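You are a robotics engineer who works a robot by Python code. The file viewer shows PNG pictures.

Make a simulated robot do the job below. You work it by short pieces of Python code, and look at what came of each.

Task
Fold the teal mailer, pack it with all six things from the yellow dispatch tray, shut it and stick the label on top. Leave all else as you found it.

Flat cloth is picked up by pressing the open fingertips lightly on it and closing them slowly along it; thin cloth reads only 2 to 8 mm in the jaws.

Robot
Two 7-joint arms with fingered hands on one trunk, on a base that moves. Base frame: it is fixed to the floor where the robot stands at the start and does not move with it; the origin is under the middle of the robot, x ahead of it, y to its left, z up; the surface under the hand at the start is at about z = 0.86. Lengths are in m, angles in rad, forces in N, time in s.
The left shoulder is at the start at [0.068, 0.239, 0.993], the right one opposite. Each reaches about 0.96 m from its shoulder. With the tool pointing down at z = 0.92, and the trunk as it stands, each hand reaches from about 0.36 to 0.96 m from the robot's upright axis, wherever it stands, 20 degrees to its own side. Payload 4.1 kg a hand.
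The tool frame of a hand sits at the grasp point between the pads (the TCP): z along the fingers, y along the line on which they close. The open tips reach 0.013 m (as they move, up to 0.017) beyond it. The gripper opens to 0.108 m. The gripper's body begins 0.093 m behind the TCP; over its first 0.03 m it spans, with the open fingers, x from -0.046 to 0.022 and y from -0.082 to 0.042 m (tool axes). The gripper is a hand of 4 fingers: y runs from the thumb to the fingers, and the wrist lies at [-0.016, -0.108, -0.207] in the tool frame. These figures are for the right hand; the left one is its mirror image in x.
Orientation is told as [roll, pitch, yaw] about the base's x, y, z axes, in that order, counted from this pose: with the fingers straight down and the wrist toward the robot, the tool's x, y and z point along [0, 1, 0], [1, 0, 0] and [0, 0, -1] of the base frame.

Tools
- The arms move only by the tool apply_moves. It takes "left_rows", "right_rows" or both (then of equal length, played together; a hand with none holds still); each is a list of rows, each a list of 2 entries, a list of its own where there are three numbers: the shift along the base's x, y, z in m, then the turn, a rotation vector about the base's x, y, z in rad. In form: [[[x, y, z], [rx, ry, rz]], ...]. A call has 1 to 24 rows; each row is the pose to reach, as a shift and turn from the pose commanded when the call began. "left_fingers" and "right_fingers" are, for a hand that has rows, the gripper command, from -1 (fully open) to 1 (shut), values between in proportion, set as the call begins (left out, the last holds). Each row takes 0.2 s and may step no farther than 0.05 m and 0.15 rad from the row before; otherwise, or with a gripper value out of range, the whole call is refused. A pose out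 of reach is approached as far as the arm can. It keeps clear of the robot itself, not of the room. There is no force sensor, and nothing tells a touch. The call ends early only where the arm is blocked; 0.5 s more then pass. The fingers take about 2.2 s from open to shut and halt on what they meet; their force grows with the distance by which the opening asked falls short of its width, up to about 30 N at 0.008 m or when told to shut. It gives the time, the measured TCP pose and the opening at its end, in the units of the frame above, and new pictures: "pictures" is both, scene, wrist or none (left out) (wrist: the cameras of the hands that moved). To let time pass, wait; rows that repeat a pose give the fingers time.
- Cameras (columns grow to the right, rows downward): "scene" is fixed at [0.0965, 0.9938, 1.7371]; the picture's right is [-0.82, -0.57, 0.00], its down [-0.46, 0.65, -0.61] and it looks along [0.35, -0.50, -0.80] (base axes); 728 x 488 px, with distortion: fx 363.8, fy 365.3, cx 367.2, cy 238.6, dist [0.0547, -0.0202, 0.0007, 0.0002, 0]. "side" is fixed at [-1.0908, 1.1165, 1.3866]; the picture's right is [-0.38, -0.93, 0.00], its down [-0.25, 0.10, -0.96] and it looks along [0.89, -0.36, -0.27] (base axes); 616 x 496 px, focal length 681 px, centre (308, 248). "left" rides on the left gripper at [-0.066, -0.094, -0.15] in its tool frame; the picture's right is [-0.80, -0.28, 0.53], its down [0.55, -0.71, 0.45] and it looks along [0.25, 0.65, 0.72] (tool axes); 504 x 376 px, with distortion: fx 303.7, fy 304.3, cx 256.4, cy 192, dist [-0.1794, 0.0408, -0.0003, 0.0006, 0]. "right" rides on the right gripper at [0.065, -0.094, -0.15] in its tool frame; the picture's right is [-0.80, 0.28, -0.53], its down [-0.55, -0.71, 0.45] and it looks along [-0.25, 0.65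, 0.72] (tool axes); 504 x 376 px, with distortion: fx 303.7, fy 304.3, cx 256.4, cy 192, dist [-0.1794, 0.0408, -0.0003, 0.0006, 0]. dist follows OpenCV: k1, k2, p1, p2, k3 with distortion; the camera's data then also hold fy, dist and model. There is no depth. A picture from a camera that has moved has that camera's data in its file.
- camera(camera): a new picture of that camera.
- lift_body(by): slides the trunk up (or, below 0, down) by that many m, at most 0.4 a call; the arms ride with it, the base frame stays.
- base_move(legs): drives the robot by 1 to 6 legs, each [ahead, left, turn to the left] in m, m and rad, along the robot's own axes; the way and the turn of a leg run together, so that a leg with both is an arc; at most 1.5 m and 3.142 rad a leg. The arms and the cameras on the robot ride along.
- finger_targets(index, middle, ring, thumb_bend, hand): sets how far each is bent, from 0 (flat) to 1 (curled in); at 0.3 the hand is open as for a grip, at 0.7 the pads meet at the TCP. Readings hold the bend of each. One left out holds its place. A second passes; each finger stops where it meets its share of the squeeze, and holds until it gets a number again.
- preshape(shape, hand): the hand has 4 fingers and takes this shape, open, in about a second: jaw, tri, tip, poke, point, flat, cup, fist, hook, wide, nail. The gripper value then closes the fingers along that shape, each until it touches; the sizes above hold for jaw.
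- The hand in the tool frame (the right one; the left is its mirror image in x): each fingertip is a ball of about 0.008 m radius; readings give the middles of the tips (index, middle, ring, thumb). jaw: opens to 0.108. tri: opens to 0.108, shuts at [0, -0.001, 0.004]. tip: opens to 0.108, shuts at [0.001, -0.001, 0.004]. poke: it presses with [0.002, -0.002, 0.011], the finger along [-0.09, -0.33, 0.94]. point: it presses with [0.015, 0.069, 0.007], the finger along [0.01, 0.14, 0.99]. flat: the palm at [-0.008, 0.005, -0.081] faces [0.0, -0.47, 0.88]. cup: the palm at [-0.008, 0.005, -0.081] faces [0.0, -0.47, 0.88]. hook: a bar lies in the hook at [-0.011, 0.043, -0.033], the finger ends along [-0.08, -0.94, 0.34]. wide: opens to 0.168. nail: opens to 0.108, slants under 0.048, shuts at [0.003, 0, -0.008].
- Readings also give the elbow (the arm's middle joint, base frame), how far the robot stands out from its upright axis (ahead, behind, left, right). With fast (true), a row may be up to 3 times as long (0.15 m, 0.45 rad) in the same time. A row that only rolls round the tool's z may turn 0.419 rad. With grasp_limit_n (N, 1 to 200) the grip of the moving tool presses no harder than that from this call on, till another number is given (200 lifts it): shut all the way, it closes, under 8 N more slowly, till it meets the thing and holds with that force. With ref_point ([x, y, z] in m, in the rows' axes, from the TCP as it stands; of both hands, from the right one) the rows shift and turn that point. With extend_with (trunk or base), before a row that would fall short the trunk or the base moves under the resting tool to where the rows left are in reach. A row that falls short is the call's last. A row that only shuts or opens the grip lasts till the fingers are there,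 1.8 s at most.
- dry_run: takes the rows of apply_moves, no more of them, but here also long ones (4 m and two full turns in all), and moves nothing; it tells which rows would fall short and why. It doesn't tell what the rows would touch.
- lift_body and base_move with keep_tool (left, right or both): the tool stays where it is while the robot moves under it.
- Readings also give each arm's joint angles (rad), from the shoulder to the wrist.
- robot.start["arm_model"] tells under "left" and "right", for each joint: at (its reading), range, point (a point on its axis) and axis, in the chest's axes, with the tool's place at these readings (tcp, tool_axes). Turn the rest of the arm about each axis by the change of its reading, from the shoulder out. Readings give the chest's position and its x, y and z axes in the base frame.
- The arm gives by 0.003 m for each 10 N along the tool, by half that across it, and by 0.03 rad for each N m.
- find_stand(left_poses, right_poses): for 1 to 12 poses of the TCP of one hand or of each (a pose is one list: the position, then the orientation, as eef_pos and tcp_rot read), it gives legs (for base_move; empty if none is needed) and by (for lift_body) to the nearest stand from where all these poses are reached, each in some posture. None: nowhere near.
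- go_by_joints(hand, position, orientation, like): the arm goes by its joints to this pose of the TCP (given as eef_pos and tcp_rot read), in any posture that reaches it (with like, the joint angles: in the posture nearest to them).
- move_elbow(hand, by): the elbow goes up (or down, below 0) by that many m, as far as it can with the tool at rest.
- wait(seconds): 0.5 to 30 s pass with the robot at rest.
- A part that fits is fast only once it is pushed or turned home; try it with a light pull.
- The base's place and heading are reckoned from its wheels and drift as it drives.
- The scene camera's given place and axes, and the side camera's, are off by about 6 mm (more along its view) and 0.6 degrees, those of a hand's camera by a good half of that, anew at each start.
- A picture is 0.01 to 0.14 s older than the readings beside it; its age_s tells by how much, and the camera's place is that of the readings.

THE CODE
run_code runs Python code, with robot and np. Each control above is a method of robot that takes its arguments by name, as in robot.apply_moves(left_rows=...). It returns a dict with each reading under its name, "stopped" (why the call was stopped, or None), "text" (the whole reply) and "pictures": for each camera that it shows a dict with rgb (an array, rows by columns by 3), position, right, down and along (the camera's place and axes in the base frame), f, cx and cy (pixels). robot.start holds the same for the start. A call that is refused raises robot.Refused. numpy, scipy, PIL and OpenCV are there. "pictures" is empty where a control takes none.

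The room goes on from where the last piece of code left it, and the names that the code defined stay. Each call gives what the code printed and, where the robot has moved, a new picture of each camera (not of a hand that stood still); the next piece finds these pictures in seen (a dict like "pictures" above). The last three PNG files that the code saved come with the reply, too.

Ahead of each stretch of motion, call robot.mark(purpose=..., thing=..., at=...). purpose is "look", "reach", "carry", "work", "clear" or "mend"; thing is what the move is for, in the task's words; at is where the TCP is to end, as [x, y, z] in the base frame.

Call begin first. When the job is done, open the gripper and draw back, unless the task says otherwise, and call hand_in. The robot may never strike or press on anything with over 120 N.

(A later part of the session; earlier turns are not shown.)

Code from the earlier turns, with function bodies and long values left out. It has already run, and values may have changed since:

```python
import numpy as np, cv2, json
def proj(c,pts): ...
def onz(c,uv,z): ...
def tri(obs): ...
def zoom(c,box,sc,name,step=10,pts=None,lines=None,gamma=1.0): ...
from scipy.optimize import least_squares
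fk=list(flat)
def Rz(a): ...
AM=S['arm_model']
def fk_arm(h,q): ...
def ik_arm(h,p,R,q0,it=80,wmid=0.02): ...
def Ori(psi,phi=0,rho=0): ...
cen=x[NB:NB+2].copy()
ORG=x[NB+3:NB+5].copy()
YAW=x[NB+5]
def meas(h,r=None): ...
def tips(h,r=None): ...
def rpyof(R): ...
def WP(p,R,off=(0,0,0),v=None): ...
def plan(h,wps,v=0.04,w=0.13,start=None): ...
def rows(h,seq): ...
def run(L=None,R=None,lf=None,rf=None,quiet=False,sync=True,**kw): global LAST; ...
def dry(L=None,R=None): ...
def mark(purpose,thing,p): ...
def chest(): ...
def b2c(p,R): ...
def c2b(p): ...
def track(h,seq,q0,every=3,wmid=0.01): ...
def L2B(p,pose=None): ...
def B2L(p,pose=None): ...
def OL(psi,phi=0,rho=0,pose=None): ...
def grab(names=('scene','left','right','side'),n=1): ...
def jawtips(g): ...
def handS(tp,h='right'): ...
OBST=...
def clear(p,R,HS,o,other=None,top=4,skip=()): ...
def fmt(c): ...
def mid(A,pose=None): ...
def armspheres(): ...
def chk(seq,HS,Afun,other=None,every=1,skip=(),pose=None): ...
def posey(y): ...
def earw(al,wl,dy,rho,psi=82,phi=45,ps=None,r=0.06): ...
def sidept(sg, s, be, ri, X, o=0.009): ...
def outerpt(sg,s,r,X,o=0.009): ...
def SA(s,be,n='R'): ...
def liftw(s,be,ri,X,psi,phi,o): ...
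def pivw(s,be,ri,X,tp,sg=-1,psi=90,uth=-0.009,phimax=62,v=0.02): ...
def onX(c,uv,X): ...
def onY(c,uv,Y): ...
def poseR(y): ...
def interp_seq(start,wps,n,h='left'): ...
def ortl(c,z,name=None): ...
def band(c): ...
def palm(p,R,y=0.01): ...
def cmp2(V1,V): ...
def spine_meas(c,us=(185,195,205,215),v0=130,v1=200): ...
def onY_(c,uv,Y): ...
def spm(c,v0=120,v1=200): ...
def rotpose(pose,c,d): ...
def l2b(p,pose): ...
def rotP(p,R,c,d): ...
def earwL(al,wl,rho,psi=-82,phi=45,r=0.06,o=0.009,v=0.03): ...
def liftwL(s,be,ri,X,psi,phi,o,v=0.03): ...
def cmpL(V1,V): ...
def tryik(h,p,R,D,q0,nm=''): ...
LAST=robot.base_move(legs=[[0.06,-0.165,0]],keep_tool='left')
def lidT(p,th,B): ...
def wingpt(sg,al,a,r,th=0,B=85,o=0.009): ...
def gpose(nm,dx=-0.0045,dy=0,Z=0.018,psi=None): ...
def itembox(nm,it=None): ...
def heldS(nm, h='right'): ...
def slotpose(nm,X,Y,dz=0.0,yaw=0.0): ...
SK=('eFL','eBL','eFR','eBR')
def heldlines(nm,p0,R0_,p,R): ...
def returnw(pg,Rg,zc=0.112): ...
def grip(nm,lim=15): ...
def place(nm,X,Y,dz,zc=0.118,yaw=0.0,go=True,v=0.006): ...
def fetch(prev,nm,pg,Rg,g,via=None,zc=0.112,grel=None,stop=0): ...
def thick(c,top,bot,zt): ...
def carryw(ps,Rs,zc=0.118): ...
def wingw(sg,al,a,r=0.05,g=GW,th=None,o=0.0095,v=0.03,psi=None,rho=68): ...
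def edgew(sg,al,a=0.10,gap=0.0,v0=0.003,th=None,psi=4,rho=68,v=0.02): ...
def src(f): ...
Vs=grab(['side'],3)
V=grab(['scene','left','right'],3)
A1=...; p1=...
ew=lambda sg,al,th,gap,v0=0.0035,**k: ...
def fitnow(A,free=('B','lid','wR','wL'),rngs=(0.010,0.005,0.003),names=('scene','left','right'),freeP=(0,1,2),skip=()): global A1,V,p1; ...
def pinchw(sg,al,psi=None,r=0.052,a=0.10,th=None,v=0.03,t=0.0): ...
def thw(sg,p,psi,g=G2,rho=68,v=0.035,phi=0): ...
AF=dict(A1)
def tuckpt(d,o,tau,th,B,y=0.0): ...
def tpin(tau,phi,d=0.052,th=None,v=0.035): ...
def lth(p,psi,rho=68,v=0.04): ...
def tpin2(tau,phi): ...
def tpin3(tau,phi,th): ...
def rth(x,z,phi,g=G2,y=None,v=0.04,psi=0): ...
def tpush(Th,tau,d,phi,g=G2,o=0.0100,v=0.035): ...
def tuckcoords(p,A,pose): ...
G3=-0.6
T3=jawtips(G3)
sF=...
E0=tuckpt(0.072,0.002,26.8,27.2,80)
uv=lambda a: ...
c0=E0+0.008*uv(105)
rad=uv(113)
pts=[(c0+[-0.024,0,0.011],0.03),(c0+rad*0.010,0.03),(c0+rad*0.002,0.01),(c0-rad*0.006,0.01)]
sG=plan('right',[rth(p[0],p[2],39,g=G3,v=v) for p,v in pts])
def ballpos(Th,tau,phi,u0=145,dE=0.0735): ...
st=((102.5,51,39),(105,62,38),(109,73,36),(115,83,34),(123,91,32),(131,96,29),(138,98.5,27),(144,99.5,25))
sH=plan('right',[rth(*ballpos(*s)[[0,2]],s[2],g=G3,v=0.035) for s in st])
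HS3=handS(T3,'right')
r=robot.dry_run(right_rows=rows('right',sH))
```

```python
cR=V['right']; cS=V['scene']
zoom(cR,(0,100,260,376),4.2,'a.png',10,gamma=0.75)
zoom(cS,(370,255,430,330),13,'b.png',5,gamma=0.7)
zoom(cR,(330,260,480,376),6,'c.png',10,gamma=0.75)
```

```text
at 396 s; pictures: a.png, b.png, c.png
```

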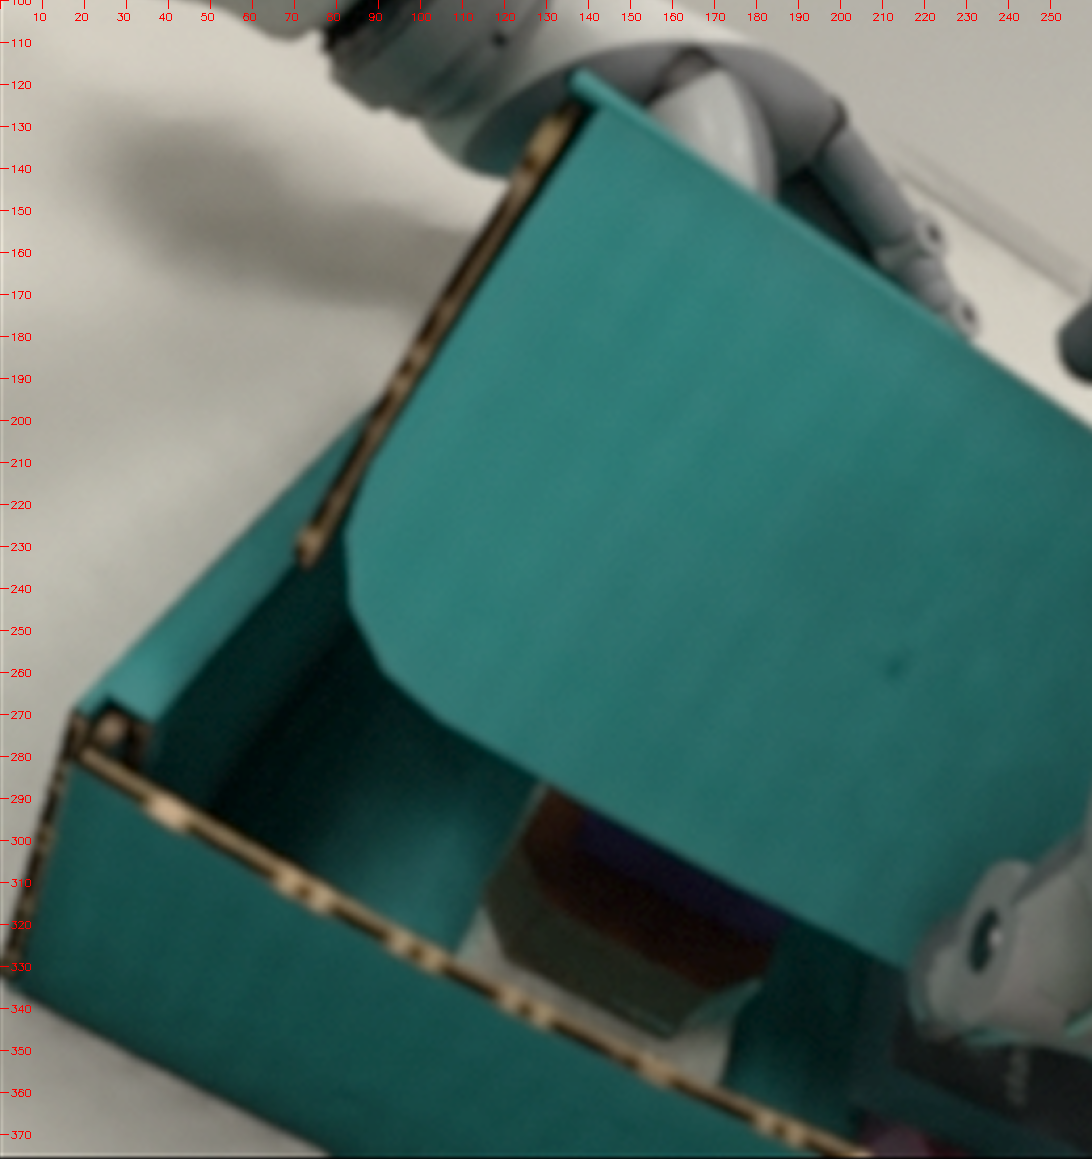

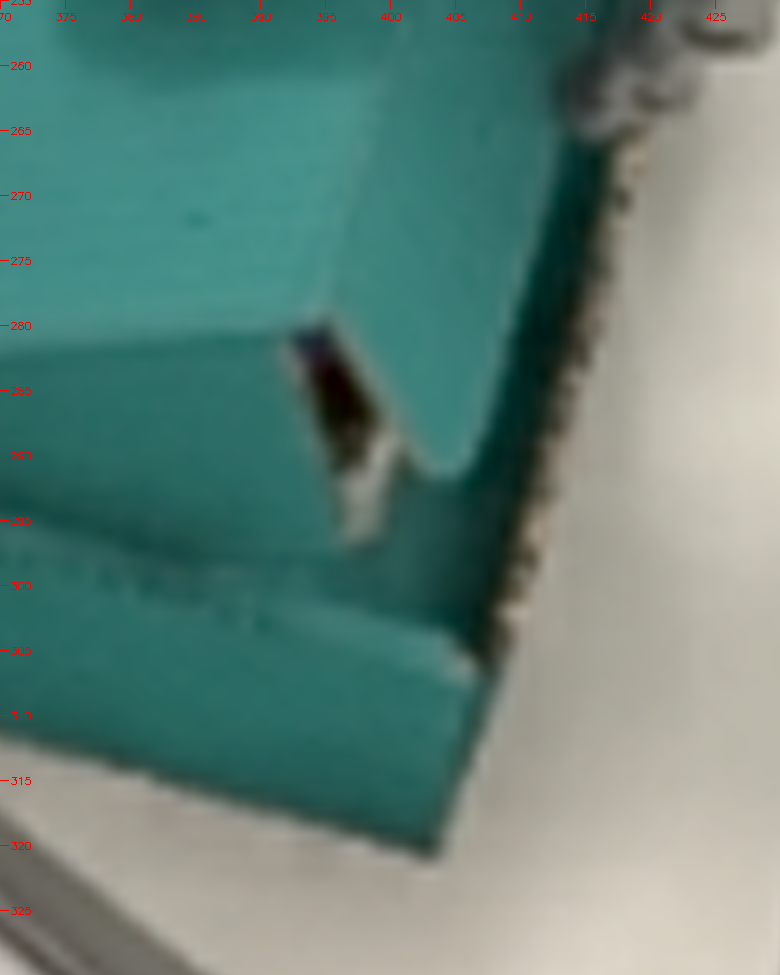

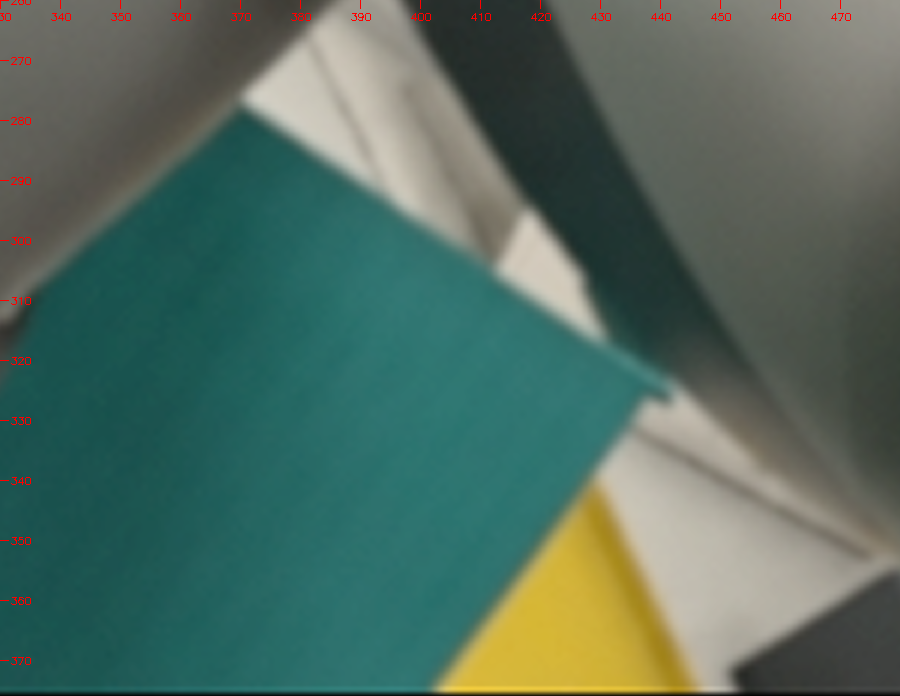

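```python
def yline(obs,x0,pose):
    def f(x):
        r=[]
        for c,pp,wt in obs:
            Ys=np.linspace(-0.16,0.16,161); Q=proj(c,np.array([l2b((x[0],y,x[1]),pose) for y in Ys]))
            for p in pp:
                i=np.clip(np.linalg.norm(Q-p,axis=1).argmin(),0,len(Q)-2); t=Q[i+1]-Q[i]; t/=np.linalg.norm(t)
                r.append(wt*((np.array(p)-Q[i])@[-t[1],t[0]]))
        return r
    s=least_squares(f,x0,x_scale=0.002,diff_step=None); return s.x.round(4),s.fun.round(1)
for yaw in (-1.2,-2.0):
    ps=(-0.0005,-0.101,yaw); print('yaw',yaw)
    print('tuck edge',yline([(cR,[(106,272),(129,286),(185,317),(214,330.3)],1),(cS,[(413,265),(409.6,280),(406.5,289)],2)],[-0.072,0.11],ps))
    print('wall top ',yline([(cR,[(40,293),(74,312),(99,326.5),(127,341),(156,355),(186,369.5)],1),(cS,[(417.3,270),(414.2,283),(411.3,294.5),(409,303)],2)],[-0.088,0.078],ps))
    print('crease   ',yline([(cR,[(155,126.5),(208,162.5),(250,195),(371,277.5),(412,304.5)],1),(cS,[(398.7,262),(395,279)],2)],[-0.04,0.17],ps))
print('thumb',B2L(tips('right')[3]).round(4),'idx',B2L(tips('right')[0]).round(4))
```

```text
yaw -1.2
tuck edge (array([-0.0744,  0.104 ]), array([ 1.1,  0.1, -1.1, -0.2, -0.1, -0.8,  0.9]))
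wall top  (array([-0.0869,  0.079 ]), array([ 1. ,  1.1,  0. , -0.3, -0.5, -1.5, -0.3, -0.3, -0. ,  0.5]))
crease    (array([-0.0449,  0.1707]), array([ 1.7,  1.9, -1.4, -1.8, -1.3,  1. , -1. ]))
yaw -2.0
tuck edge (array([-0.0754,  0.104 ]), array([ 0.4, -0.2, -0.7,  0.5,  0.4, -0.8,  0.5]))
wall top  (array([-0.088,  0.079]), array([-0. ,  0.6, -0.1, -0.1,  0.1, -0.5,  0.3, -0.1, -0.2,  0. ]))
crease    (array([-0.0463,  0.1711]), array([ 0.9,  1.4, -1.5, -1. , -0.2,  1.3, -1.3]))
thumb [-0.0781  0.0239  0.1144] idx [0.0164 0.0395 0.1571]
at 396 s; pictures: none, as the robot has not moved
```

```python
POSE=np.array([-0.0005,-0.1010,-2.0])
pts=((-0.0783,0.1055,24.5),(-0.0787,0.0955,23),(-0.0790,0.0895,20.5),(-0.0795,0.0895,17),(-0.0815,0.0905,14))
sI=plan('right',[rth(x,z,ph,g=G3,v=0.02) for x,z,ph in pts]); print(len(sI))
for p,R in sI:
    f=B2L(p+R@T3[0]); dx,dz=0.088-f[0],f[2]-0.078; rr=np.hypot(dx,dz)
    print('thumb',B2L(p+R@T3[3]).round(4),'idx',f.round(4),'Theta at contact %.1f a %.3f'%(180-np.degrees(np.arctan2(dz,dx)-np.arcsin(0.0106/rr)),np.sqrt(rr**2-0.0106**2)))
mark('work','mailer lid',sI[-1][0])
run(R=sI)
V=grab(['scene','right'],2)
print([B2L(t).round(4).tolist() for t in tips('right')])
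zoom(V['right'],(0,100,504,376),2.3,'a.png',20,gamma=0.75)
zoom(V['scene'],(325,195,445,335),7,'b.png',10,gamma=0.7)
```

```text
5
thumb [-0.0783  0.025   0.1055] idx [0.0145 0.0391 0.1458] Theta at contact 143.4 a 0.099
thumb [-0.0787  0.025   0.0955] idx [0.0152 0.0391 0.1333] Theta at contact 149.4 a 0.091
thumb [-0.079   0.025   0.0895] idx [0.0164 0.0391 0.1232] Theta at contact 154.9 a 0.084
thumb [-0.0795  0.025   0.0895] idx [0.0178 0.0391 0.1173] Theta at contact 158.3 a 0.080
thumb [-0.0815  0.025   0.0905] idx [0.0171 0.0391 0.1132] Theta at contact 161.3 a 0.078
t 397.1
right tcp [-0.0324 -0.0694  0.1057] err mm [0.  0.2 0.5] deg [-0.1 -0.6 -0.2] open 0.0878 bend [0.37, 0.37, 0.38, 0.38] 
   q [1.834, 0.281, -1.909, 2.042, 0.77, -1.497, 2.423] elbow [-0.126 -0.366  0.454] 
   tips [[0.0202, -0.0632, 0.114], [0.0186, -0.0813, 0.1147], [0.0158, -0.0992, 0.1184], [-0.0826, -0.075, 0.0907]] 
   tool tips [[0.0082, 0.0527, 0.0051], [-0.0099, 0.052, 0.0042], [-0.0279, 0.0509, 0.0001], [-0.0075, -0.0521, 0.002]]
[[0.0193, 0.0385, 0.114], [0.0184, 0.0204, 0.1147], [0.0162, 0.0024, 0.1184], [-0.0829, 0.0231, 0.0907]]
at 397 s; pictures: scene, right, side, a.png, b.png
```

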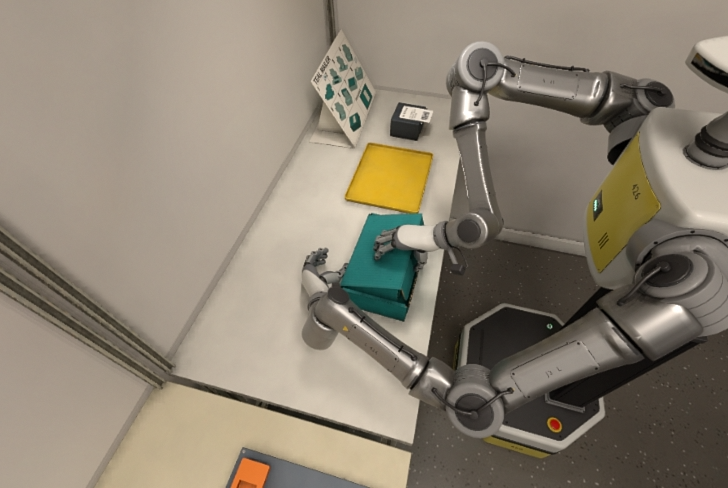

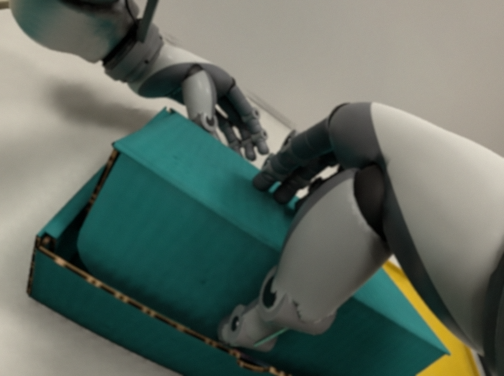

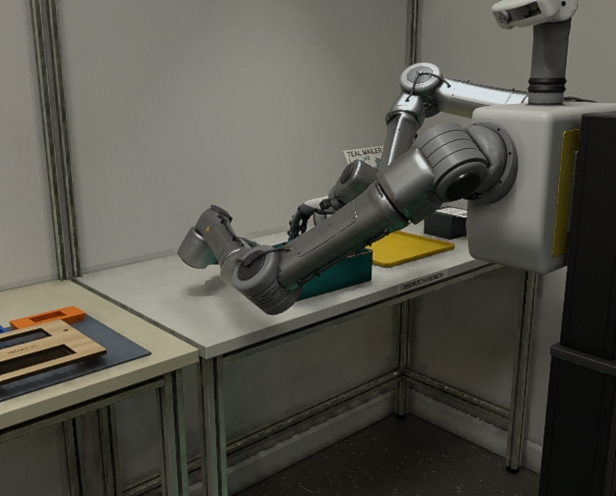

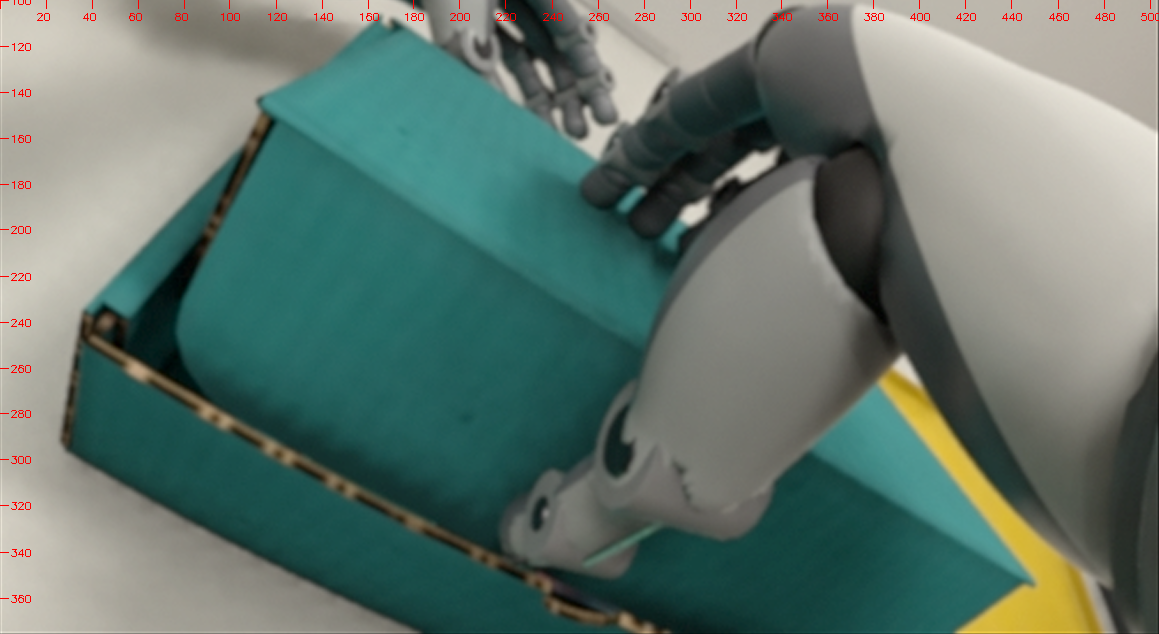

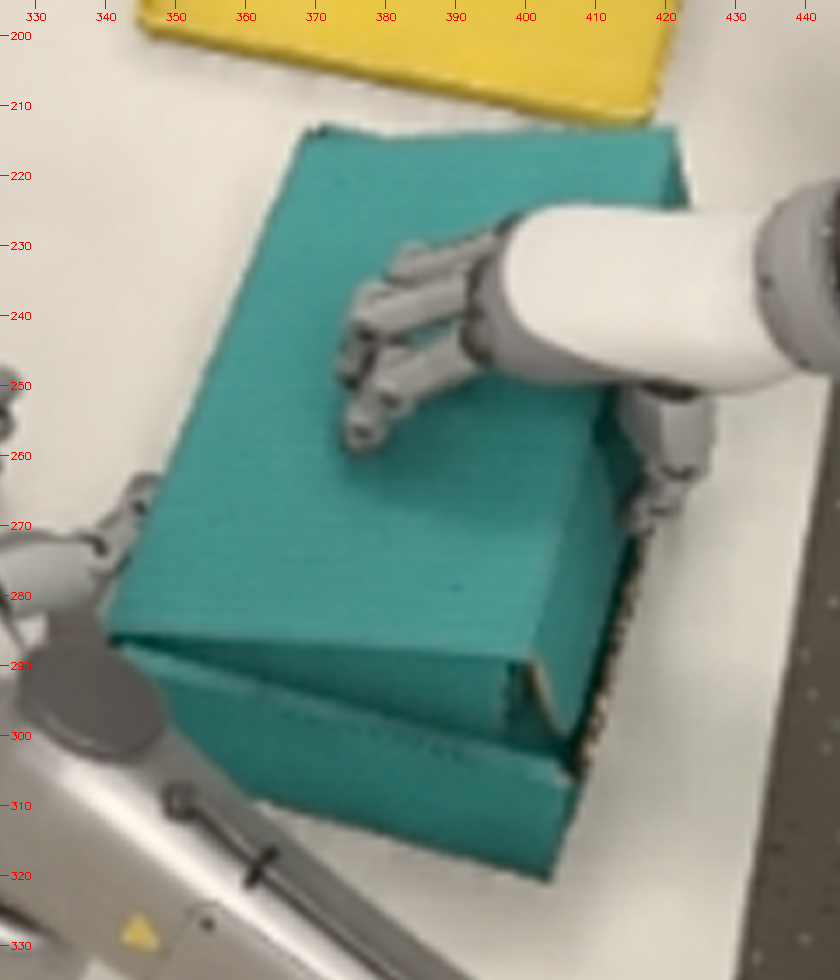

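```python
def rfi(x,z,phi,g=G3,y=0.0391,v=0.02): return WP(L2B((x,y,z)),OL(0,phi),jawtips(g)[0],v=v)
pts=((0.0160,0.1075,10.5),(0.0138,0.1005,5.5),(0.0115,0.0935,1),(0.010,0.0875,-3),(0.010,0.0850,-4.5))
sJ=plan('right',[rfi(*p) for p in pts]); print(len(sJ))
for p,R in sJ: print('thumb',B2L(p+R@T3[3]).round(4),'idx',B2L(p+R@T3[0]).round(4))
mark('work','mailer lid',sJ[-1][0])
run(R=sJ)
V=grab(['scene','right','side'],2)
print([B2L(t).round(4).tolist() for t in tips('right')])
o=mid(dict(AF,B=88,lid=92,tuck=90))
zoom(V['right'],(0,60,504,376),2.3,'a.png',20,gamma=0.75)
zoom(V['scene'],(325,195,445,335),7,'b.png',10,gamma=0.7)
zoom(V['scene'],(325,195,445,335),7,'c.png',10,gamma=0.7,lines=[np.vstack([o[k],o[k][:1]]) for k in('lid','F','sL','sR')])
```

```text
5
thumb [-0.0838  0.025   0.0909] idx [0.016  0.0391 0.1075]
thumb [-0.0871  0.025   0.0926] idx [0.0138 0.0391 0.1005]
thumb [-0.0897  0.025   0.0936] idx [0.0115 0.0391 0.0935]
thumb [-0.0909  0.025   0.0946] idx [0.01   0.0391 0.0875]
thumb [-0.0907  0.025   0.0948] idx [0.01   0.0391 0.085 ]
t 398.6
right tcp [-0.0386 -0.0692  0.0939] err mm [0.9 0.2 0.5] deg [-0.4 -0.4  0.1] open 0.0844 bend [0.38, 0.4, 0.38, 0.38] 
   q [1.82, 0.353, -1.806, 1.962, 1.063, -1.271, 2.183] elbow [-0.123 -0.391  0.467] 
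   tips [[0.011, -0.0623, 0.0865], [0.01, -0.081, 0.0859], [0.012, -0.0984, 0.09], [-0.0899, -0.0736, 0.0945]] 
   tool tips [[0.0086, 0.0497, 0.0038], [-0.0102, 0.0494, 0.0046], [-0.0275, 0.0517, 0.0004], [-0.0062, -0.051, 0.0031]]
[[0.0101, 0.0391, 0.0865], [0.0098, 0.0203, 0.0859], [0.0124, 0.003, 0.09], [-0.0903, 0.0242, 0.0945]]
at 399 s; pictures: scene, right, side, a.png, b.png, c.png
```

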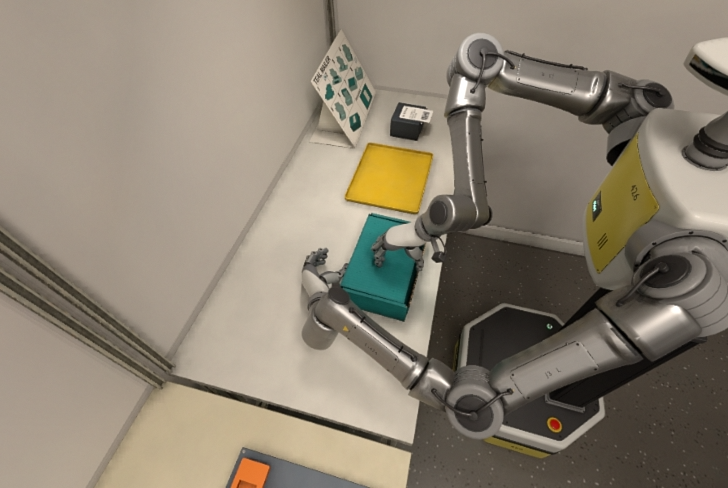

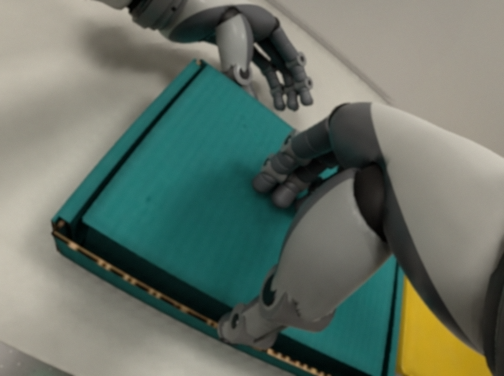

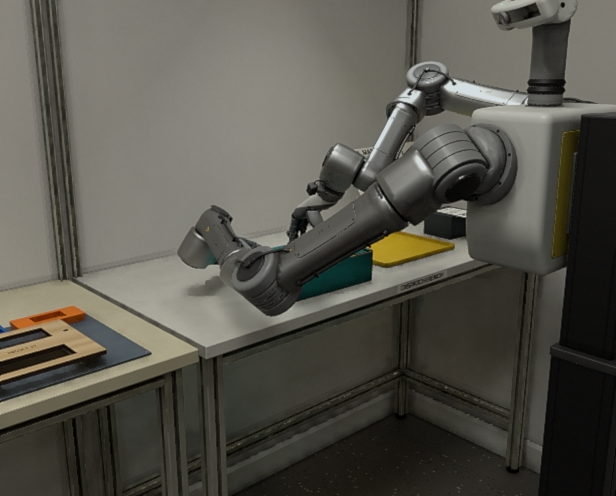

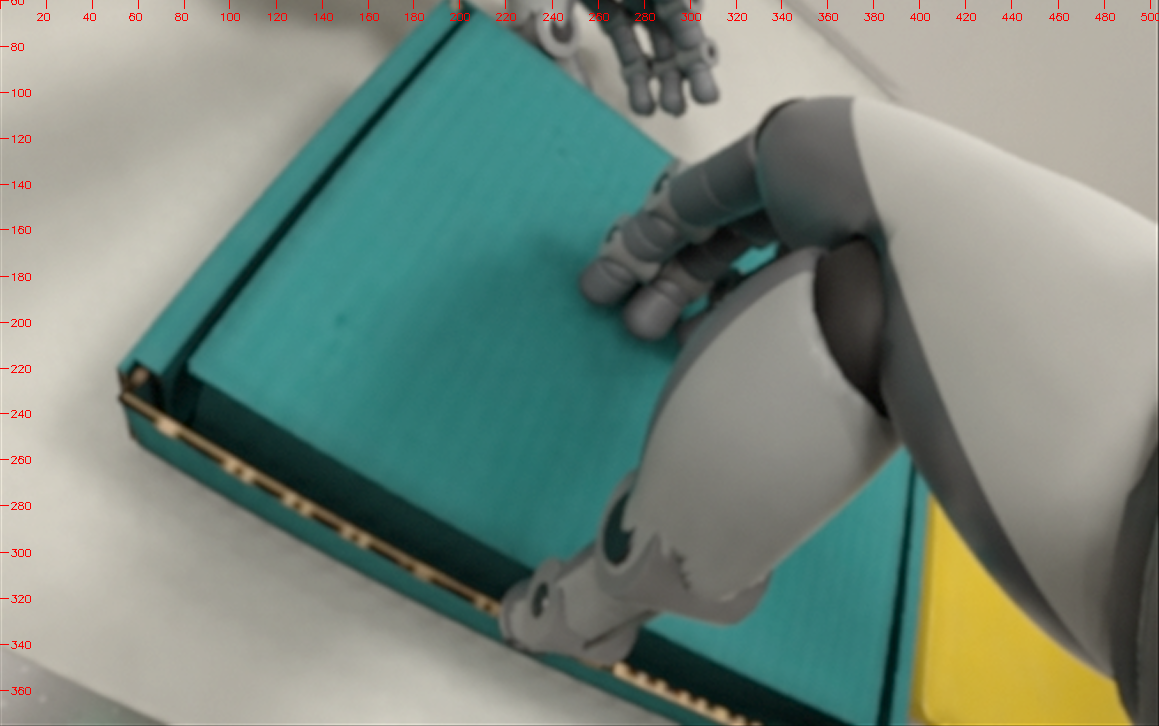

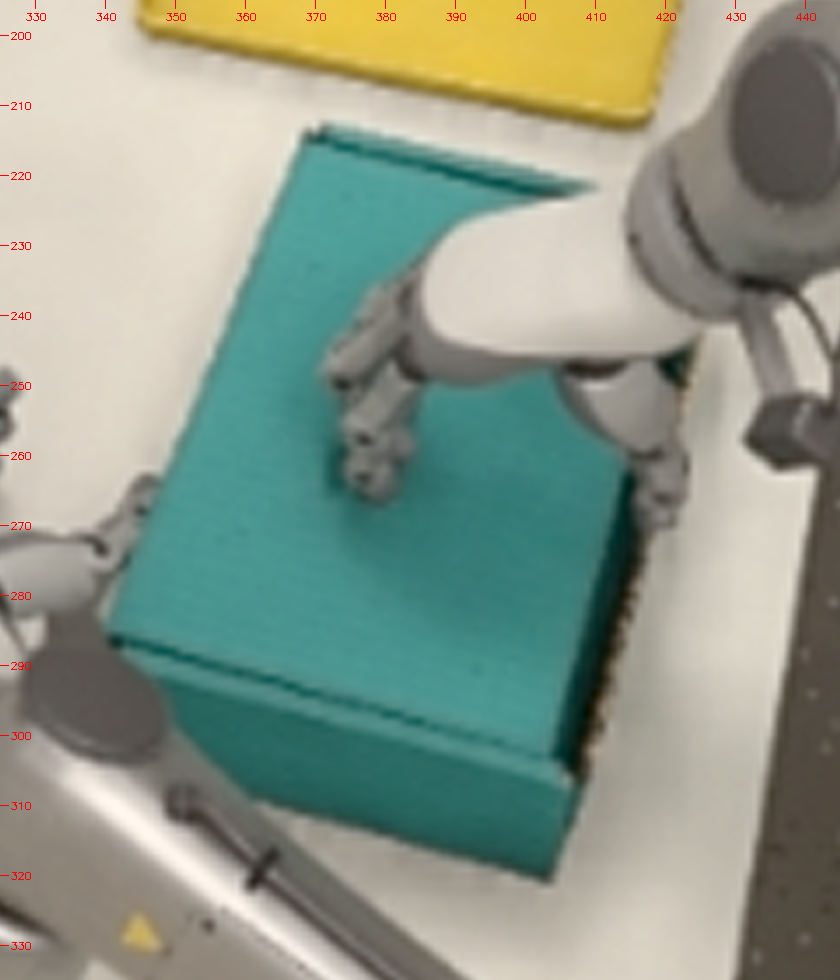

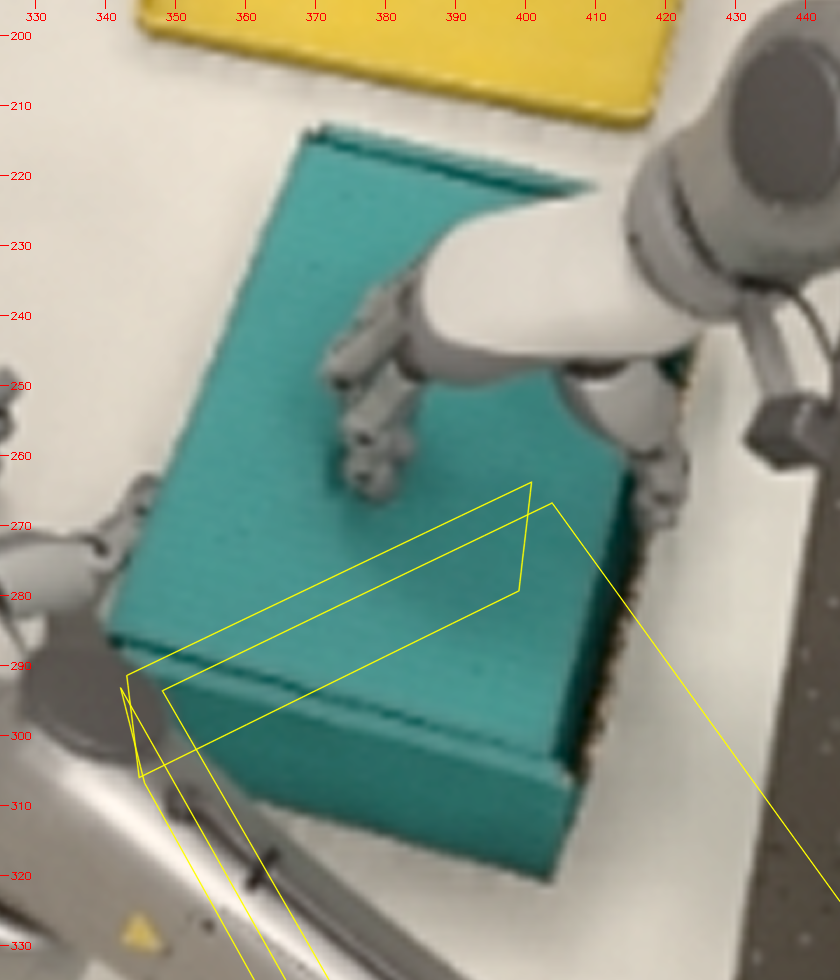

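```python
a_bad=np.arctan2(V['scene']['right'][1],V['scene']['right'][0]); a_ok=np.arctan2(cS['right'][1],cS['right'][0])
yaw=float((-2.0-(a_ok-a_bad)+np.pi)%(2*np.pi)-np.pi); print(yaw,YAW,cen,ORG)
V=grab(['scene','right','side'],4); print(V['scene']['position'],cS['position'],Vs['side']['position'],V['side']['position'])
o=mid(dict(AF,B=86,lid=94.5,tuck=84))
zoom(V['scene'],(325,195,445,335),7,'a.png',10,gamma=0.7,lines=[np.vstack([o[k],o[k][:1]]) for k in('lid','F','sL','sR')])
zoom(V['scene'],(380,92,445,147),16,'b.png',5,gamma=0.9)
zoom(V['side'],(415,195,485,245),15,'c.png',5,gamma=0.8)
```

```text
0.34724686539473026 0.35108519445934344 [0.345  0.6025] [0.3414 0.6086]
[-0.099   0.4506  0.8826] [-0.099   0.4506  0.8826] [-1.1762  0.9643  0.5196] [-1.1762  0.9643  0.5196]
at 399 s; pictures: a.png, b.png, c.png
```

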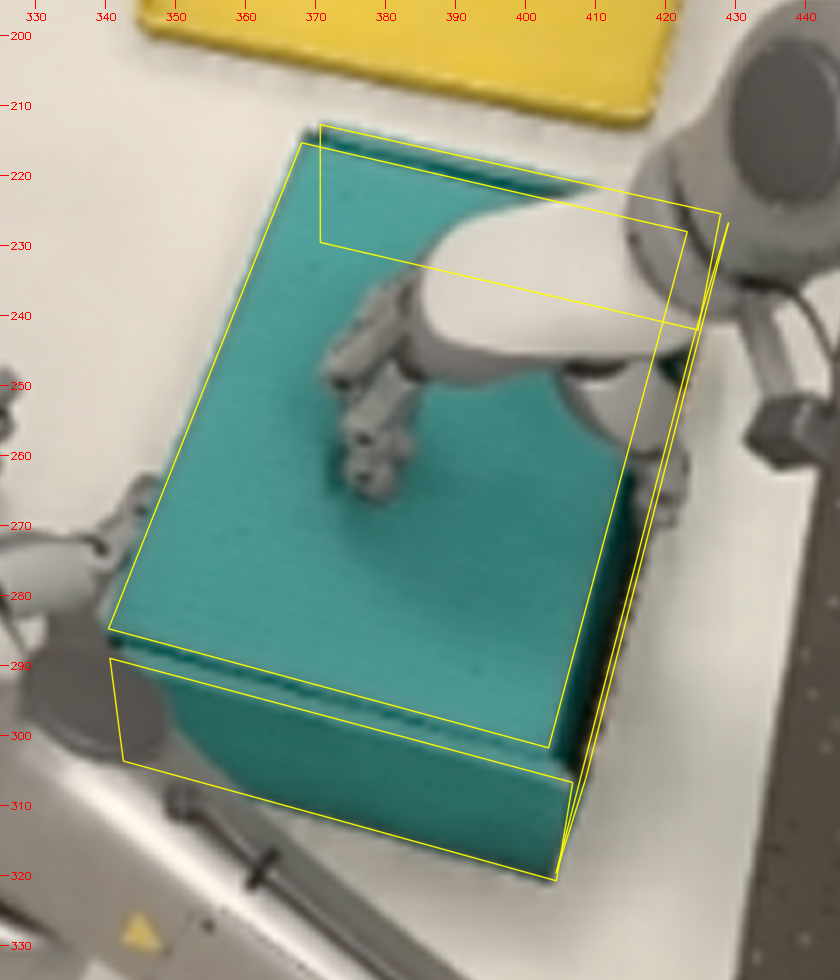

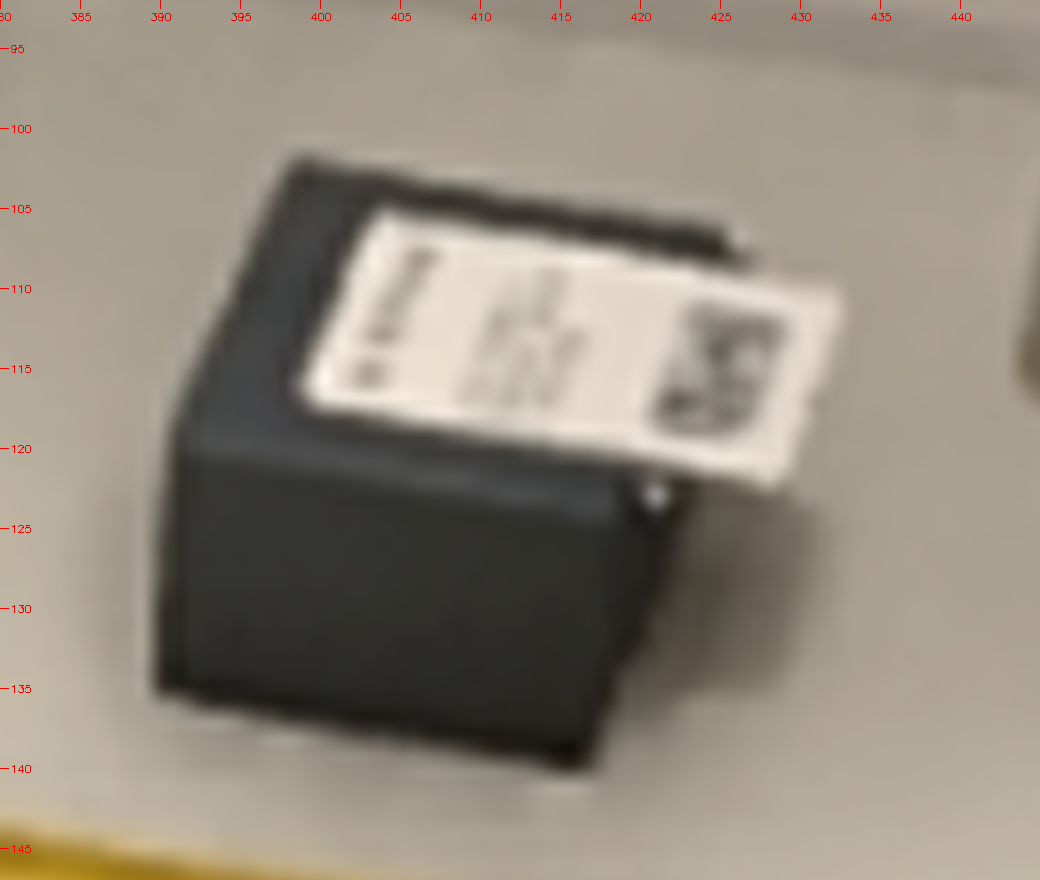

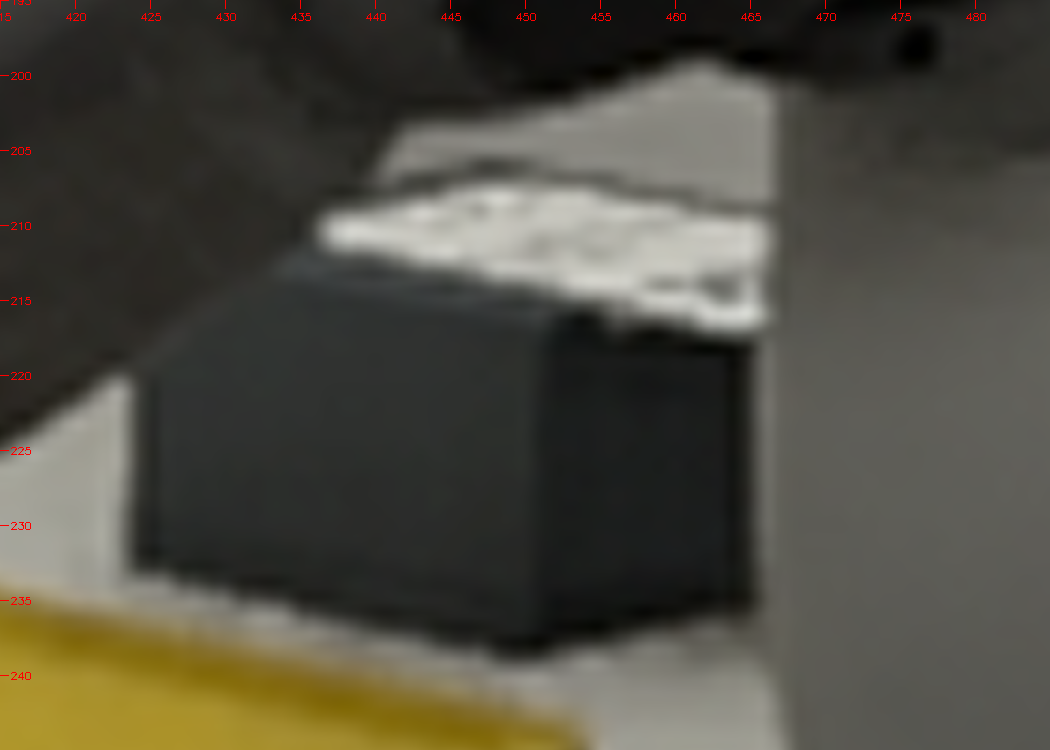

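```python
cS2=V['scene']; cD=V['side']
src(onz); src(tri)
print('bottom',onz(cS2,(417.3,140.3),0).round(4),onz(cS2,(389.6,135.7),0).round(4))
print('bottom side',onz(cD,(450,239),0).round(4),onz(cD,(423.5,233.3),0).round(4),onz(cD,(465.3,236),0).round(4))
for z in (0.070,0.074,0.078,0.082):
    C=np.array([onz(cS2,p,z) for p in((403.3,104.8),(433,109.8),(428.8,122.4),(398.6,117.0))])
    print(z,C[:,:2].round(4).tolist(),'L',np.linalg.norm(C[0]-C[1]).round(4),np.linalg.norm(C[2]-C[3]).round(4),'W',np.linalg.norm(C[1]-C[2]).round(4),np.linalg.norm(C[0]-C[3]).round(4),'ang',np.degrees(np.arctan2(*(C[0]-C[1]+C[3]-C[2])[[1,0]])).round(1))
    print('   side px',proj(cD,C).round(1).tolist())
    print('   top',[onz(cS2,p,z)[:2].round(4).tolist() for p in((419.5,123.5),(391,118.5),(398.5,101.5),(426,106),(421,123))])
```

```text
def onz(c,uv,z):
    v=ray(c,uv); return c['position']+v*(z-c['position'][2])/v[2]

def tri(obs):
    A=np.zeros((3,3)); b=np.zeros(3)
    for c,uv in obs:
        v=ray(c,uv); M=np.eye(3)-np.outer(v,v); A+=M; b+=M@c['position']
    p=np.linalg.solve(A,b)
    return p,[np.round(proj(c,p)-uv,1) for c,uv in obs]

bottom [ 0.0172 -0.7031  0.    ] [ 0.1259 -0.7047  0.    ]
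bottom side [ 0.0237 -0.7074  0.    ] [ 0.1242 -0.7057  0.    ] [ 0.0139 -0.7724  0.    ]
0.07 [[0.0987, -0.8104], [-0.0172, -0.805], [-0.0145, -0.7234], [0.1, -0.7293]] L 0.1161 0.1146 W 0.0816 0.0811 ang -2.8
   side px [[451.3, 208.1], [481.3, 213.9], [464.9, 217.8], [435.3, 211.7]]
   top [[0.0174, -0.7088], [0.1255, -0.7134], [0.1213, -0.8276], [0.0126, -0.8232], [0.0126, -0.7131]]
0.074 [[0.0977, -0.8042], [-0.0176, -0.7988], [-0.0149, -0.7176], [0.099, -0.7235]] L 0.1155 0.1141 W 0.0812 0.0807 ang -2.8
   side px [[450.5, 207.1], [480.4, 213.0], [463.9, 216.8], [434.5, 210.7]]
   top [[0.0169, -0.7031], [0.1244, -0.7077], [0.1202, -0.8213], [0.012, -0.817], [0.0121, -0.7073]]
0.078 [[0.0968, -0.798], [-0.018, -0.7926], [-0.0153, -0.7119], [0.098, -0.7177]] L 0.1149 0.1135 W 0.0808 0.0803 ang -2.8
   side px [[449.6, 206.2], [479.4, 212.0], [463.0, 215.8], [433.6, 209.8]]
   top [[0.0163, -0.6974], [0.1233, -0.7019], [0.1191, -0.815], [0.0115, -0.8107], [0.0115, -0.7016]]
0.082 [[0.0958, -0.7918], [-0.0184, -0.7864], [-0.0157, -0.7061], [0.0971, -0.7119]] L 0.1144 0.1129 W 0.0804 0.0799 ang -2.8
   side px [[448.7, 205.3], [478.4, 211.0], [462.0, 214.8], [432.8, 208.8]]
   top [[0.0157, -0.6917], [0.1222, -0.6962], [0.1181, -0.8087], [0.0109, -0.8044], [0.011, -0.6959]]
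at 399 s; pictures: none, as the robot has not moved
```

```python
LABE=np.array([-0.0160,-0.7625,0.072]); LABY=-2.8
OBST['disp']=([0.010,-0.826,0],[0.128,-0.703,0.072]); OBST['wall']=([-2,-1.3,-1],[1,-1.0,2])
G4=0.35; T4=jawtips(G4); print(T4.round(4))
wps=[WP((-0.043,-0.080,0.125),Ori(-2,0)),WP((-0.06,-0.25,0.165),Ori(0,18)),WP((-0.07,-0.50,0.155),Ori(0,45)),WP((-0.07,-0.68,0.11),Ori(-2,64)),WP((-0.06,-0.755,0.078),Ori(LABY,70))]
sK=plan('right',wps,v=0.045,w=0.14); print(len(sK))
q=track('right',sK,LAST['right_joint angles'],every=2)
print(np.array(AM['right']['range']).round(2).tolist())
gp=(LABE+[0.010,0,0.0],Ori(LABY,70))
q2=track('right',[gp],q)
print('place, elbow from grasp posture')
for ph in (55,65,72):
    for ps_ in (0,15):
        for D in ((0,0,0),(0,0.2,0)):
            tryik('right',(-0.045,-0.10,0.10),Ori(ps_,ph),np.array(D,float),q2,'%d %d %.1f'%(ph,ps_,D[1]))
dry(R=sK)
```

```text
[[ 0.0081  0.0253  0.0041]
 [-0.0101  0.0254  0.0036]
 [-0.0276  0.0261  0.0004]
 [-0.0021 -0.0255  0.003 ]]
18
0 e0.000 [ 1.85  0.39 -1.79  2.03  1.02 -1.34  2.22] mg 0.48 elb [-0.12 -0.4   0.48] wr [-0.15 -0.09  0.33]
2 e0.000 [ 1.82  0.58 -1.86  2.31  0.77 -1.47  2.32] mg 0.20 elb [-0.13 -0.48  0.48] wr [-0.19 -0.18  0.33]
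4 e0.014 [ 1.74  0.79 -1.95  2.49  0.47 -1.61  2.31] mg 0.02 elb [-0.15 -0.56  0.47] wr [-0.22 -0.26  0.33]
5 e0.044 [ 1.65  0.9  -2.    2.49  0.26 -1.66  2.27] mg 0.02 elb [-0.16 -0.61  0.45] wr [-0.21 -0.31  0.31]
6 e0.060 [ 1.55  1.02 -2.04  2.49  0.04 -1.68  2.2 ] mg 0.02 elb [-0.19 -0.66  0.43] wr [-0.22 -0.35  0.28]
7 e0.060 [ 1.45  1.15 -2.08  2.49 -0.19 -1.65  2.15] mg 0.02 elb [-0.22 -0.7   0.41] wr [-0.23 -0.4   0.26]
8 e0.047 [ 1.35  1.28 -2.1   2.49 -0.4  -1.56  2.13] mg 0.02 elb [-0.27 -0.74  0.4 ] wr [-0.25 -0.44  0.25]
9 e0.020 [ 1.26  1.41 -2.1   2.49 -0.59 -1.46  2.16] mg 0.02 elb [-0.31 -0.77  0.4 ] wr [-0.28 -0.48  0.24]
10 e0.000 [ 1.16  1.53 -2.06  2.46 -0.77 -1.36  2.25] mg 0.05 elb [-0.36 -0.79  0.4 ] wr [-0.29 -0.52  0.22]
12 e0.000 [ 0.97  1.64 -1.97  2.27 -1.03 -1.29  2.48] mg 0.25 elb [-0.41 -0.81  0.4 ] wr [-0.3  -0.58  0.18]
14 e0.000 [ 0.82  1.66 -1.89  2.04 -1.22 -1.34  2.73] mg 0.27 elb [-0.43 -0.81  0.39] wr [-0.3  -0.65  0.13]
16 e0.000 [ 0.68  1.61 -1.8   1.76 -1.32 -1.44  2.96] mg 0.04 elb [-0.43 -0.81  0.37] wr [-0.3  -0.72  0.08]
17 e0.021 [ 0.55  1.56 -1.68  1.6  -1.36 -1.46  2.98] mg 0.02 elb [-0.43 -0.81  0.34] wr [-0.29 -0.76  0.05]
[[-1.15, 2.97], [-0.4, 2.57], [-2.57, 2.57], [0.03, 2.51], [-2.86, 2.86], [-2.01, 2.01], [-3.0, 3.0]]
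0 e0.028 [ 0.51  1.49 -1.5   1.46 -1.38 -1.31  2.98] mg 0.02 elb [-0.42 -0.81  0.32] wr [-0.24 -0.77  0.04]
place, elbow from grasp posture
  55 0 0.0   e0.000 [ 0.47  0.08 -1.22  1.77 -1.11 -1.44  1.34] mg 0.48 elb [-0.33 -0.42  0.02] d 0.45
  55 0 0.2   e0.000 [ 0.34  0.61 -1.12  2.16 -1.02 -1.32  1.46] mg 0.36 elb [-0.37 -0.43  0.05] d 0.35
  55 15 0.0  e0.000 [ 0.52  0.27 -1.26  1.91 -0.98 -1.23  1.39] mg 0.61 elb [-0.31 -0.49  0.03] d 0.42
  55 15 0.2  e0.000 [ 0.41  0.85 -1.18  2.19 -0.98 -1.07  1.67] mg 0.33 elb [-0.36 -0.49  0.11] d 0.34
  65 0 0.0   e0.000 [ 0.45  0.11 -1.23  1.68 -1.31 -1.38  1.49] mg 0.51 elb [-0.34 -0.43  0.01] d 0.48
  65 0 0.2   e0.000 [ 0.32  0.62 -1.13  2.05 -1.25 -1.27  1.63] mg 0.47 elb [-0.38 -0.43  0.05] d 0.37
  65 15 0.0  e0.000 [ 0.49  0.28 -1.27  1.8  -1.23 -1.16  1.59] mg 0.68 elb [-0.32 -0.5   0.03] d 0.44
  65 15 0.2  e0.000 [ 0.38  0.84 -1.18  2.07 -1.26 -1.05  1.89] mg 0.44 elb [-0.37 -0.49  0.11] d 0.37
  72 0 0.0   e0.000 [ 0.46  0.12 -1.25  1.61 -1.44 -1.37  1.6 ] mg 0.52 elb [-0.33 -0.44  0.02] d 0.49
  72 0 0.2   e0.000 [ 0.32  0.63 -1.15  1.96 -1.41 -1.28  1.76] mg 0.55 elb [-0.38 -0.43  0.05] d 0.40
  72 15 0.0  e0.000 [ 0.5   0.29 -1.28  1.72 -1.39 -1.17  1.74] mg 0.69 elb [-0.31 -0.5   0.03] d 0.46
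  72 15 0.2  e0.000 [ 0.4   0.83 -1.21  1.98 -1.43 -1.1   2.03] mg 0.53 elb [-0.36 -0.49  0.11] d 0.39
right hand would fall short: row 8, 9, 10, 11, 12, 13, 14, 15, 16, 17, 18 (row 8: joint 4 at its end (1 is at the shoulder); short by 0.008 m and 0.017 rad; another posture of the arm reaches the last pose; with extend_with the robot looks for a place from which the rows are in reach)
right fingertips at the last pose, as now bent (base frame): [[0.562, -0.106, 0.984], [0.567, -0.124, 0.983], [0.57, -0.142, 0.986], [0.533, -0.131, 0.889]]
at 399 s; pictures: scene, side
```

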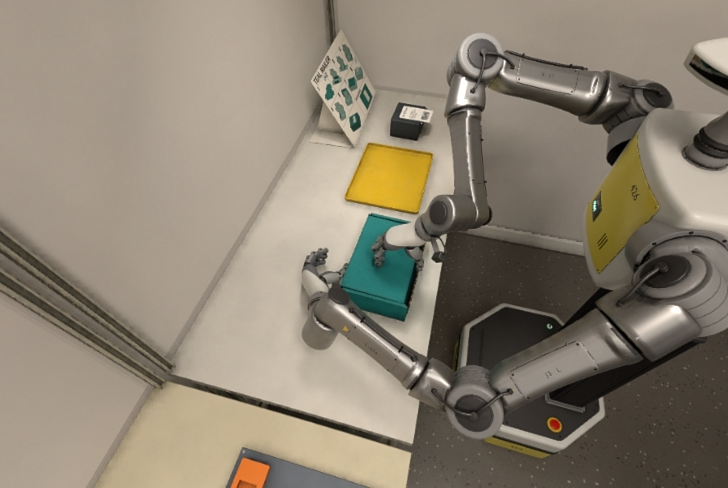

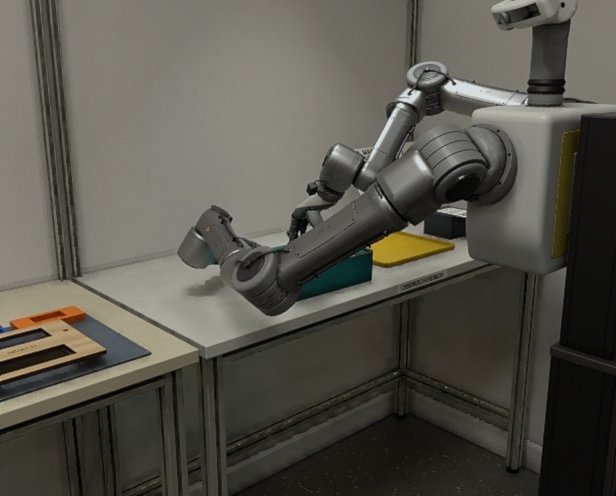

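```python
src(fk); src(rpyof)
def fkb(h,q):
    pp,RR,pts,axs=fk_arm(h,q); c,A=chest(); return c2b(pp),Rz(YAW).T@A@RR,np.array([c2b(x) for x in pts])
PRE=(np.array([-0.058,-0.758,0.092]),Ori(LABY,66))
cands=[]
for q0 in ([0.1,0.9,-0.6,1.6,-2.0,-0.9,2.4],[0.3,0.8,-0.3,1.6,-2.4,-0.7,2.0],[0.4,1.2,-1.0,1.7,-1.6,-1.2,2.6],[0.2,0.6,0.0,1.7,-2.6,-0.6,1.8]):
    for wm in (0.0,0.02):
        pc,Rx=b2c(*PRE); q,e,pts=ik_arm('right',pc,Rx,np.array(q0),150,wm); rg=np.array(AM['right']['range'])
        print(wm,'e%.3f'%e,q.round(2),'mg %.2f'%np.minimum(q-rg[:,0],rg[:,1]-q).min(),'elb',c2b(pts[3]).round(2)); cands.append(q)
```

```text
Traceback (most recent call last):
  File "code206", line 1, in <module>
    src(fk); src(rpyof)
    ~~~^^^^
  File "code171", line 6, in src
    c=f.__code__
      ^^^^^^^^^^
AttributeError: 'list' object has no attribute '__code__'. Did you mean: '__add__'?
at 399 s; pictures: none, as the robot has not moved
```

```python
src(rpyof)
def fkb(h,q):
    pp,RR,pts,axs=fk_arm(h,q); c,A=chest(); return c2b(pp),Rz(YAW).T@A@RR,np.array([c2b(x) for x in pts])
PRE=(np.array([-0.058,-0.758,0.092]),Ori(LABY,66))
cands=[]
for q0 in ([0.1,0.9,-0.6,1.6,-2.0,-0.9,2.4],[0.3,0.8,-0.3,1.6,-2.4,-0.7,2.0],[0.4,1.2,-1.0,1.7,-1.6,-1.2,2.6],[0.2,0.6,0.0,1.7,-2.6,-0.6,1.8]):
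    for wm in (0.0,0.02):
        pc,Rx=b2c(*PRE); q,e,pts=ik_arm('right',pc,Rx,np.array(q0),150,wm); rg=np.array(AM['right']['range'])
        print(wm,'e%.3f'%e,q.round(2),'mg %.2f'%np.minimum(q-rg[:,0],rg[:,1]-q).min(),'elb',c2b(pts[3]).round(2)); cands.append(q)
print(fkb('right',LAST['right_joint angles'])[0],meas('right')[0])
```

```text
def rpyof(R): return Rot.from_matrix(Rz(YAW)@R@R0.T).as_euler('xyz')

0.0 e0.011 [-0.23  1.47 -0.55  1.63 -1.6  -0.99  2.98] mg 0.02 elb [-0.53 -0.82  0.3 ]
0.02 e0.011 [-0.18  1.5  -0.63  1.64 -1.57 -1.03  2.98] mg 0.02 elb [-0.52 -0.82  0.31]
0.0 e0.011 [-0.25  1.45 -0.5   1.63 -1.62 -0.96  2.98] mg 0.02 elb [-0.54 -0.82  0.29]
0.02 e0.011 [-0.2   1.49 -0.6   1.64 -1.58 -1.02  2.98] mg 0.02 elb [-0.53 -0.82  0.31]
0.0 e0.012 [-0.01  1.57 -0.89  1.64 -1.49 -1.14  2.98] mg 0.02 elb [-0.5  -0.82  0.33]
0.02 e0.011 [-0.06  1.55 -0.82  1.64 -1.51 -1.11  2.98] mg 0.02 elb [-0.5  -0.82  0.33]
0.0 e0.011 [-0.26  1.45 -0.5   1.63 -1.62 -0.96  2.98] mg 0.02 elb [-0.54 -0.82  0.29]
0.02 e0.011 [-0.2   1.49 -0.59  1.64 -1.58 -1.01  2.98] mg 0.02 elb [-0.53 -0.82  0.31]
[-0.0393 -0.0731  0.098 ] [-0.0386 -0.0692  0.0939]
at 399 s; pictures: none, as the robot has not moved
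```

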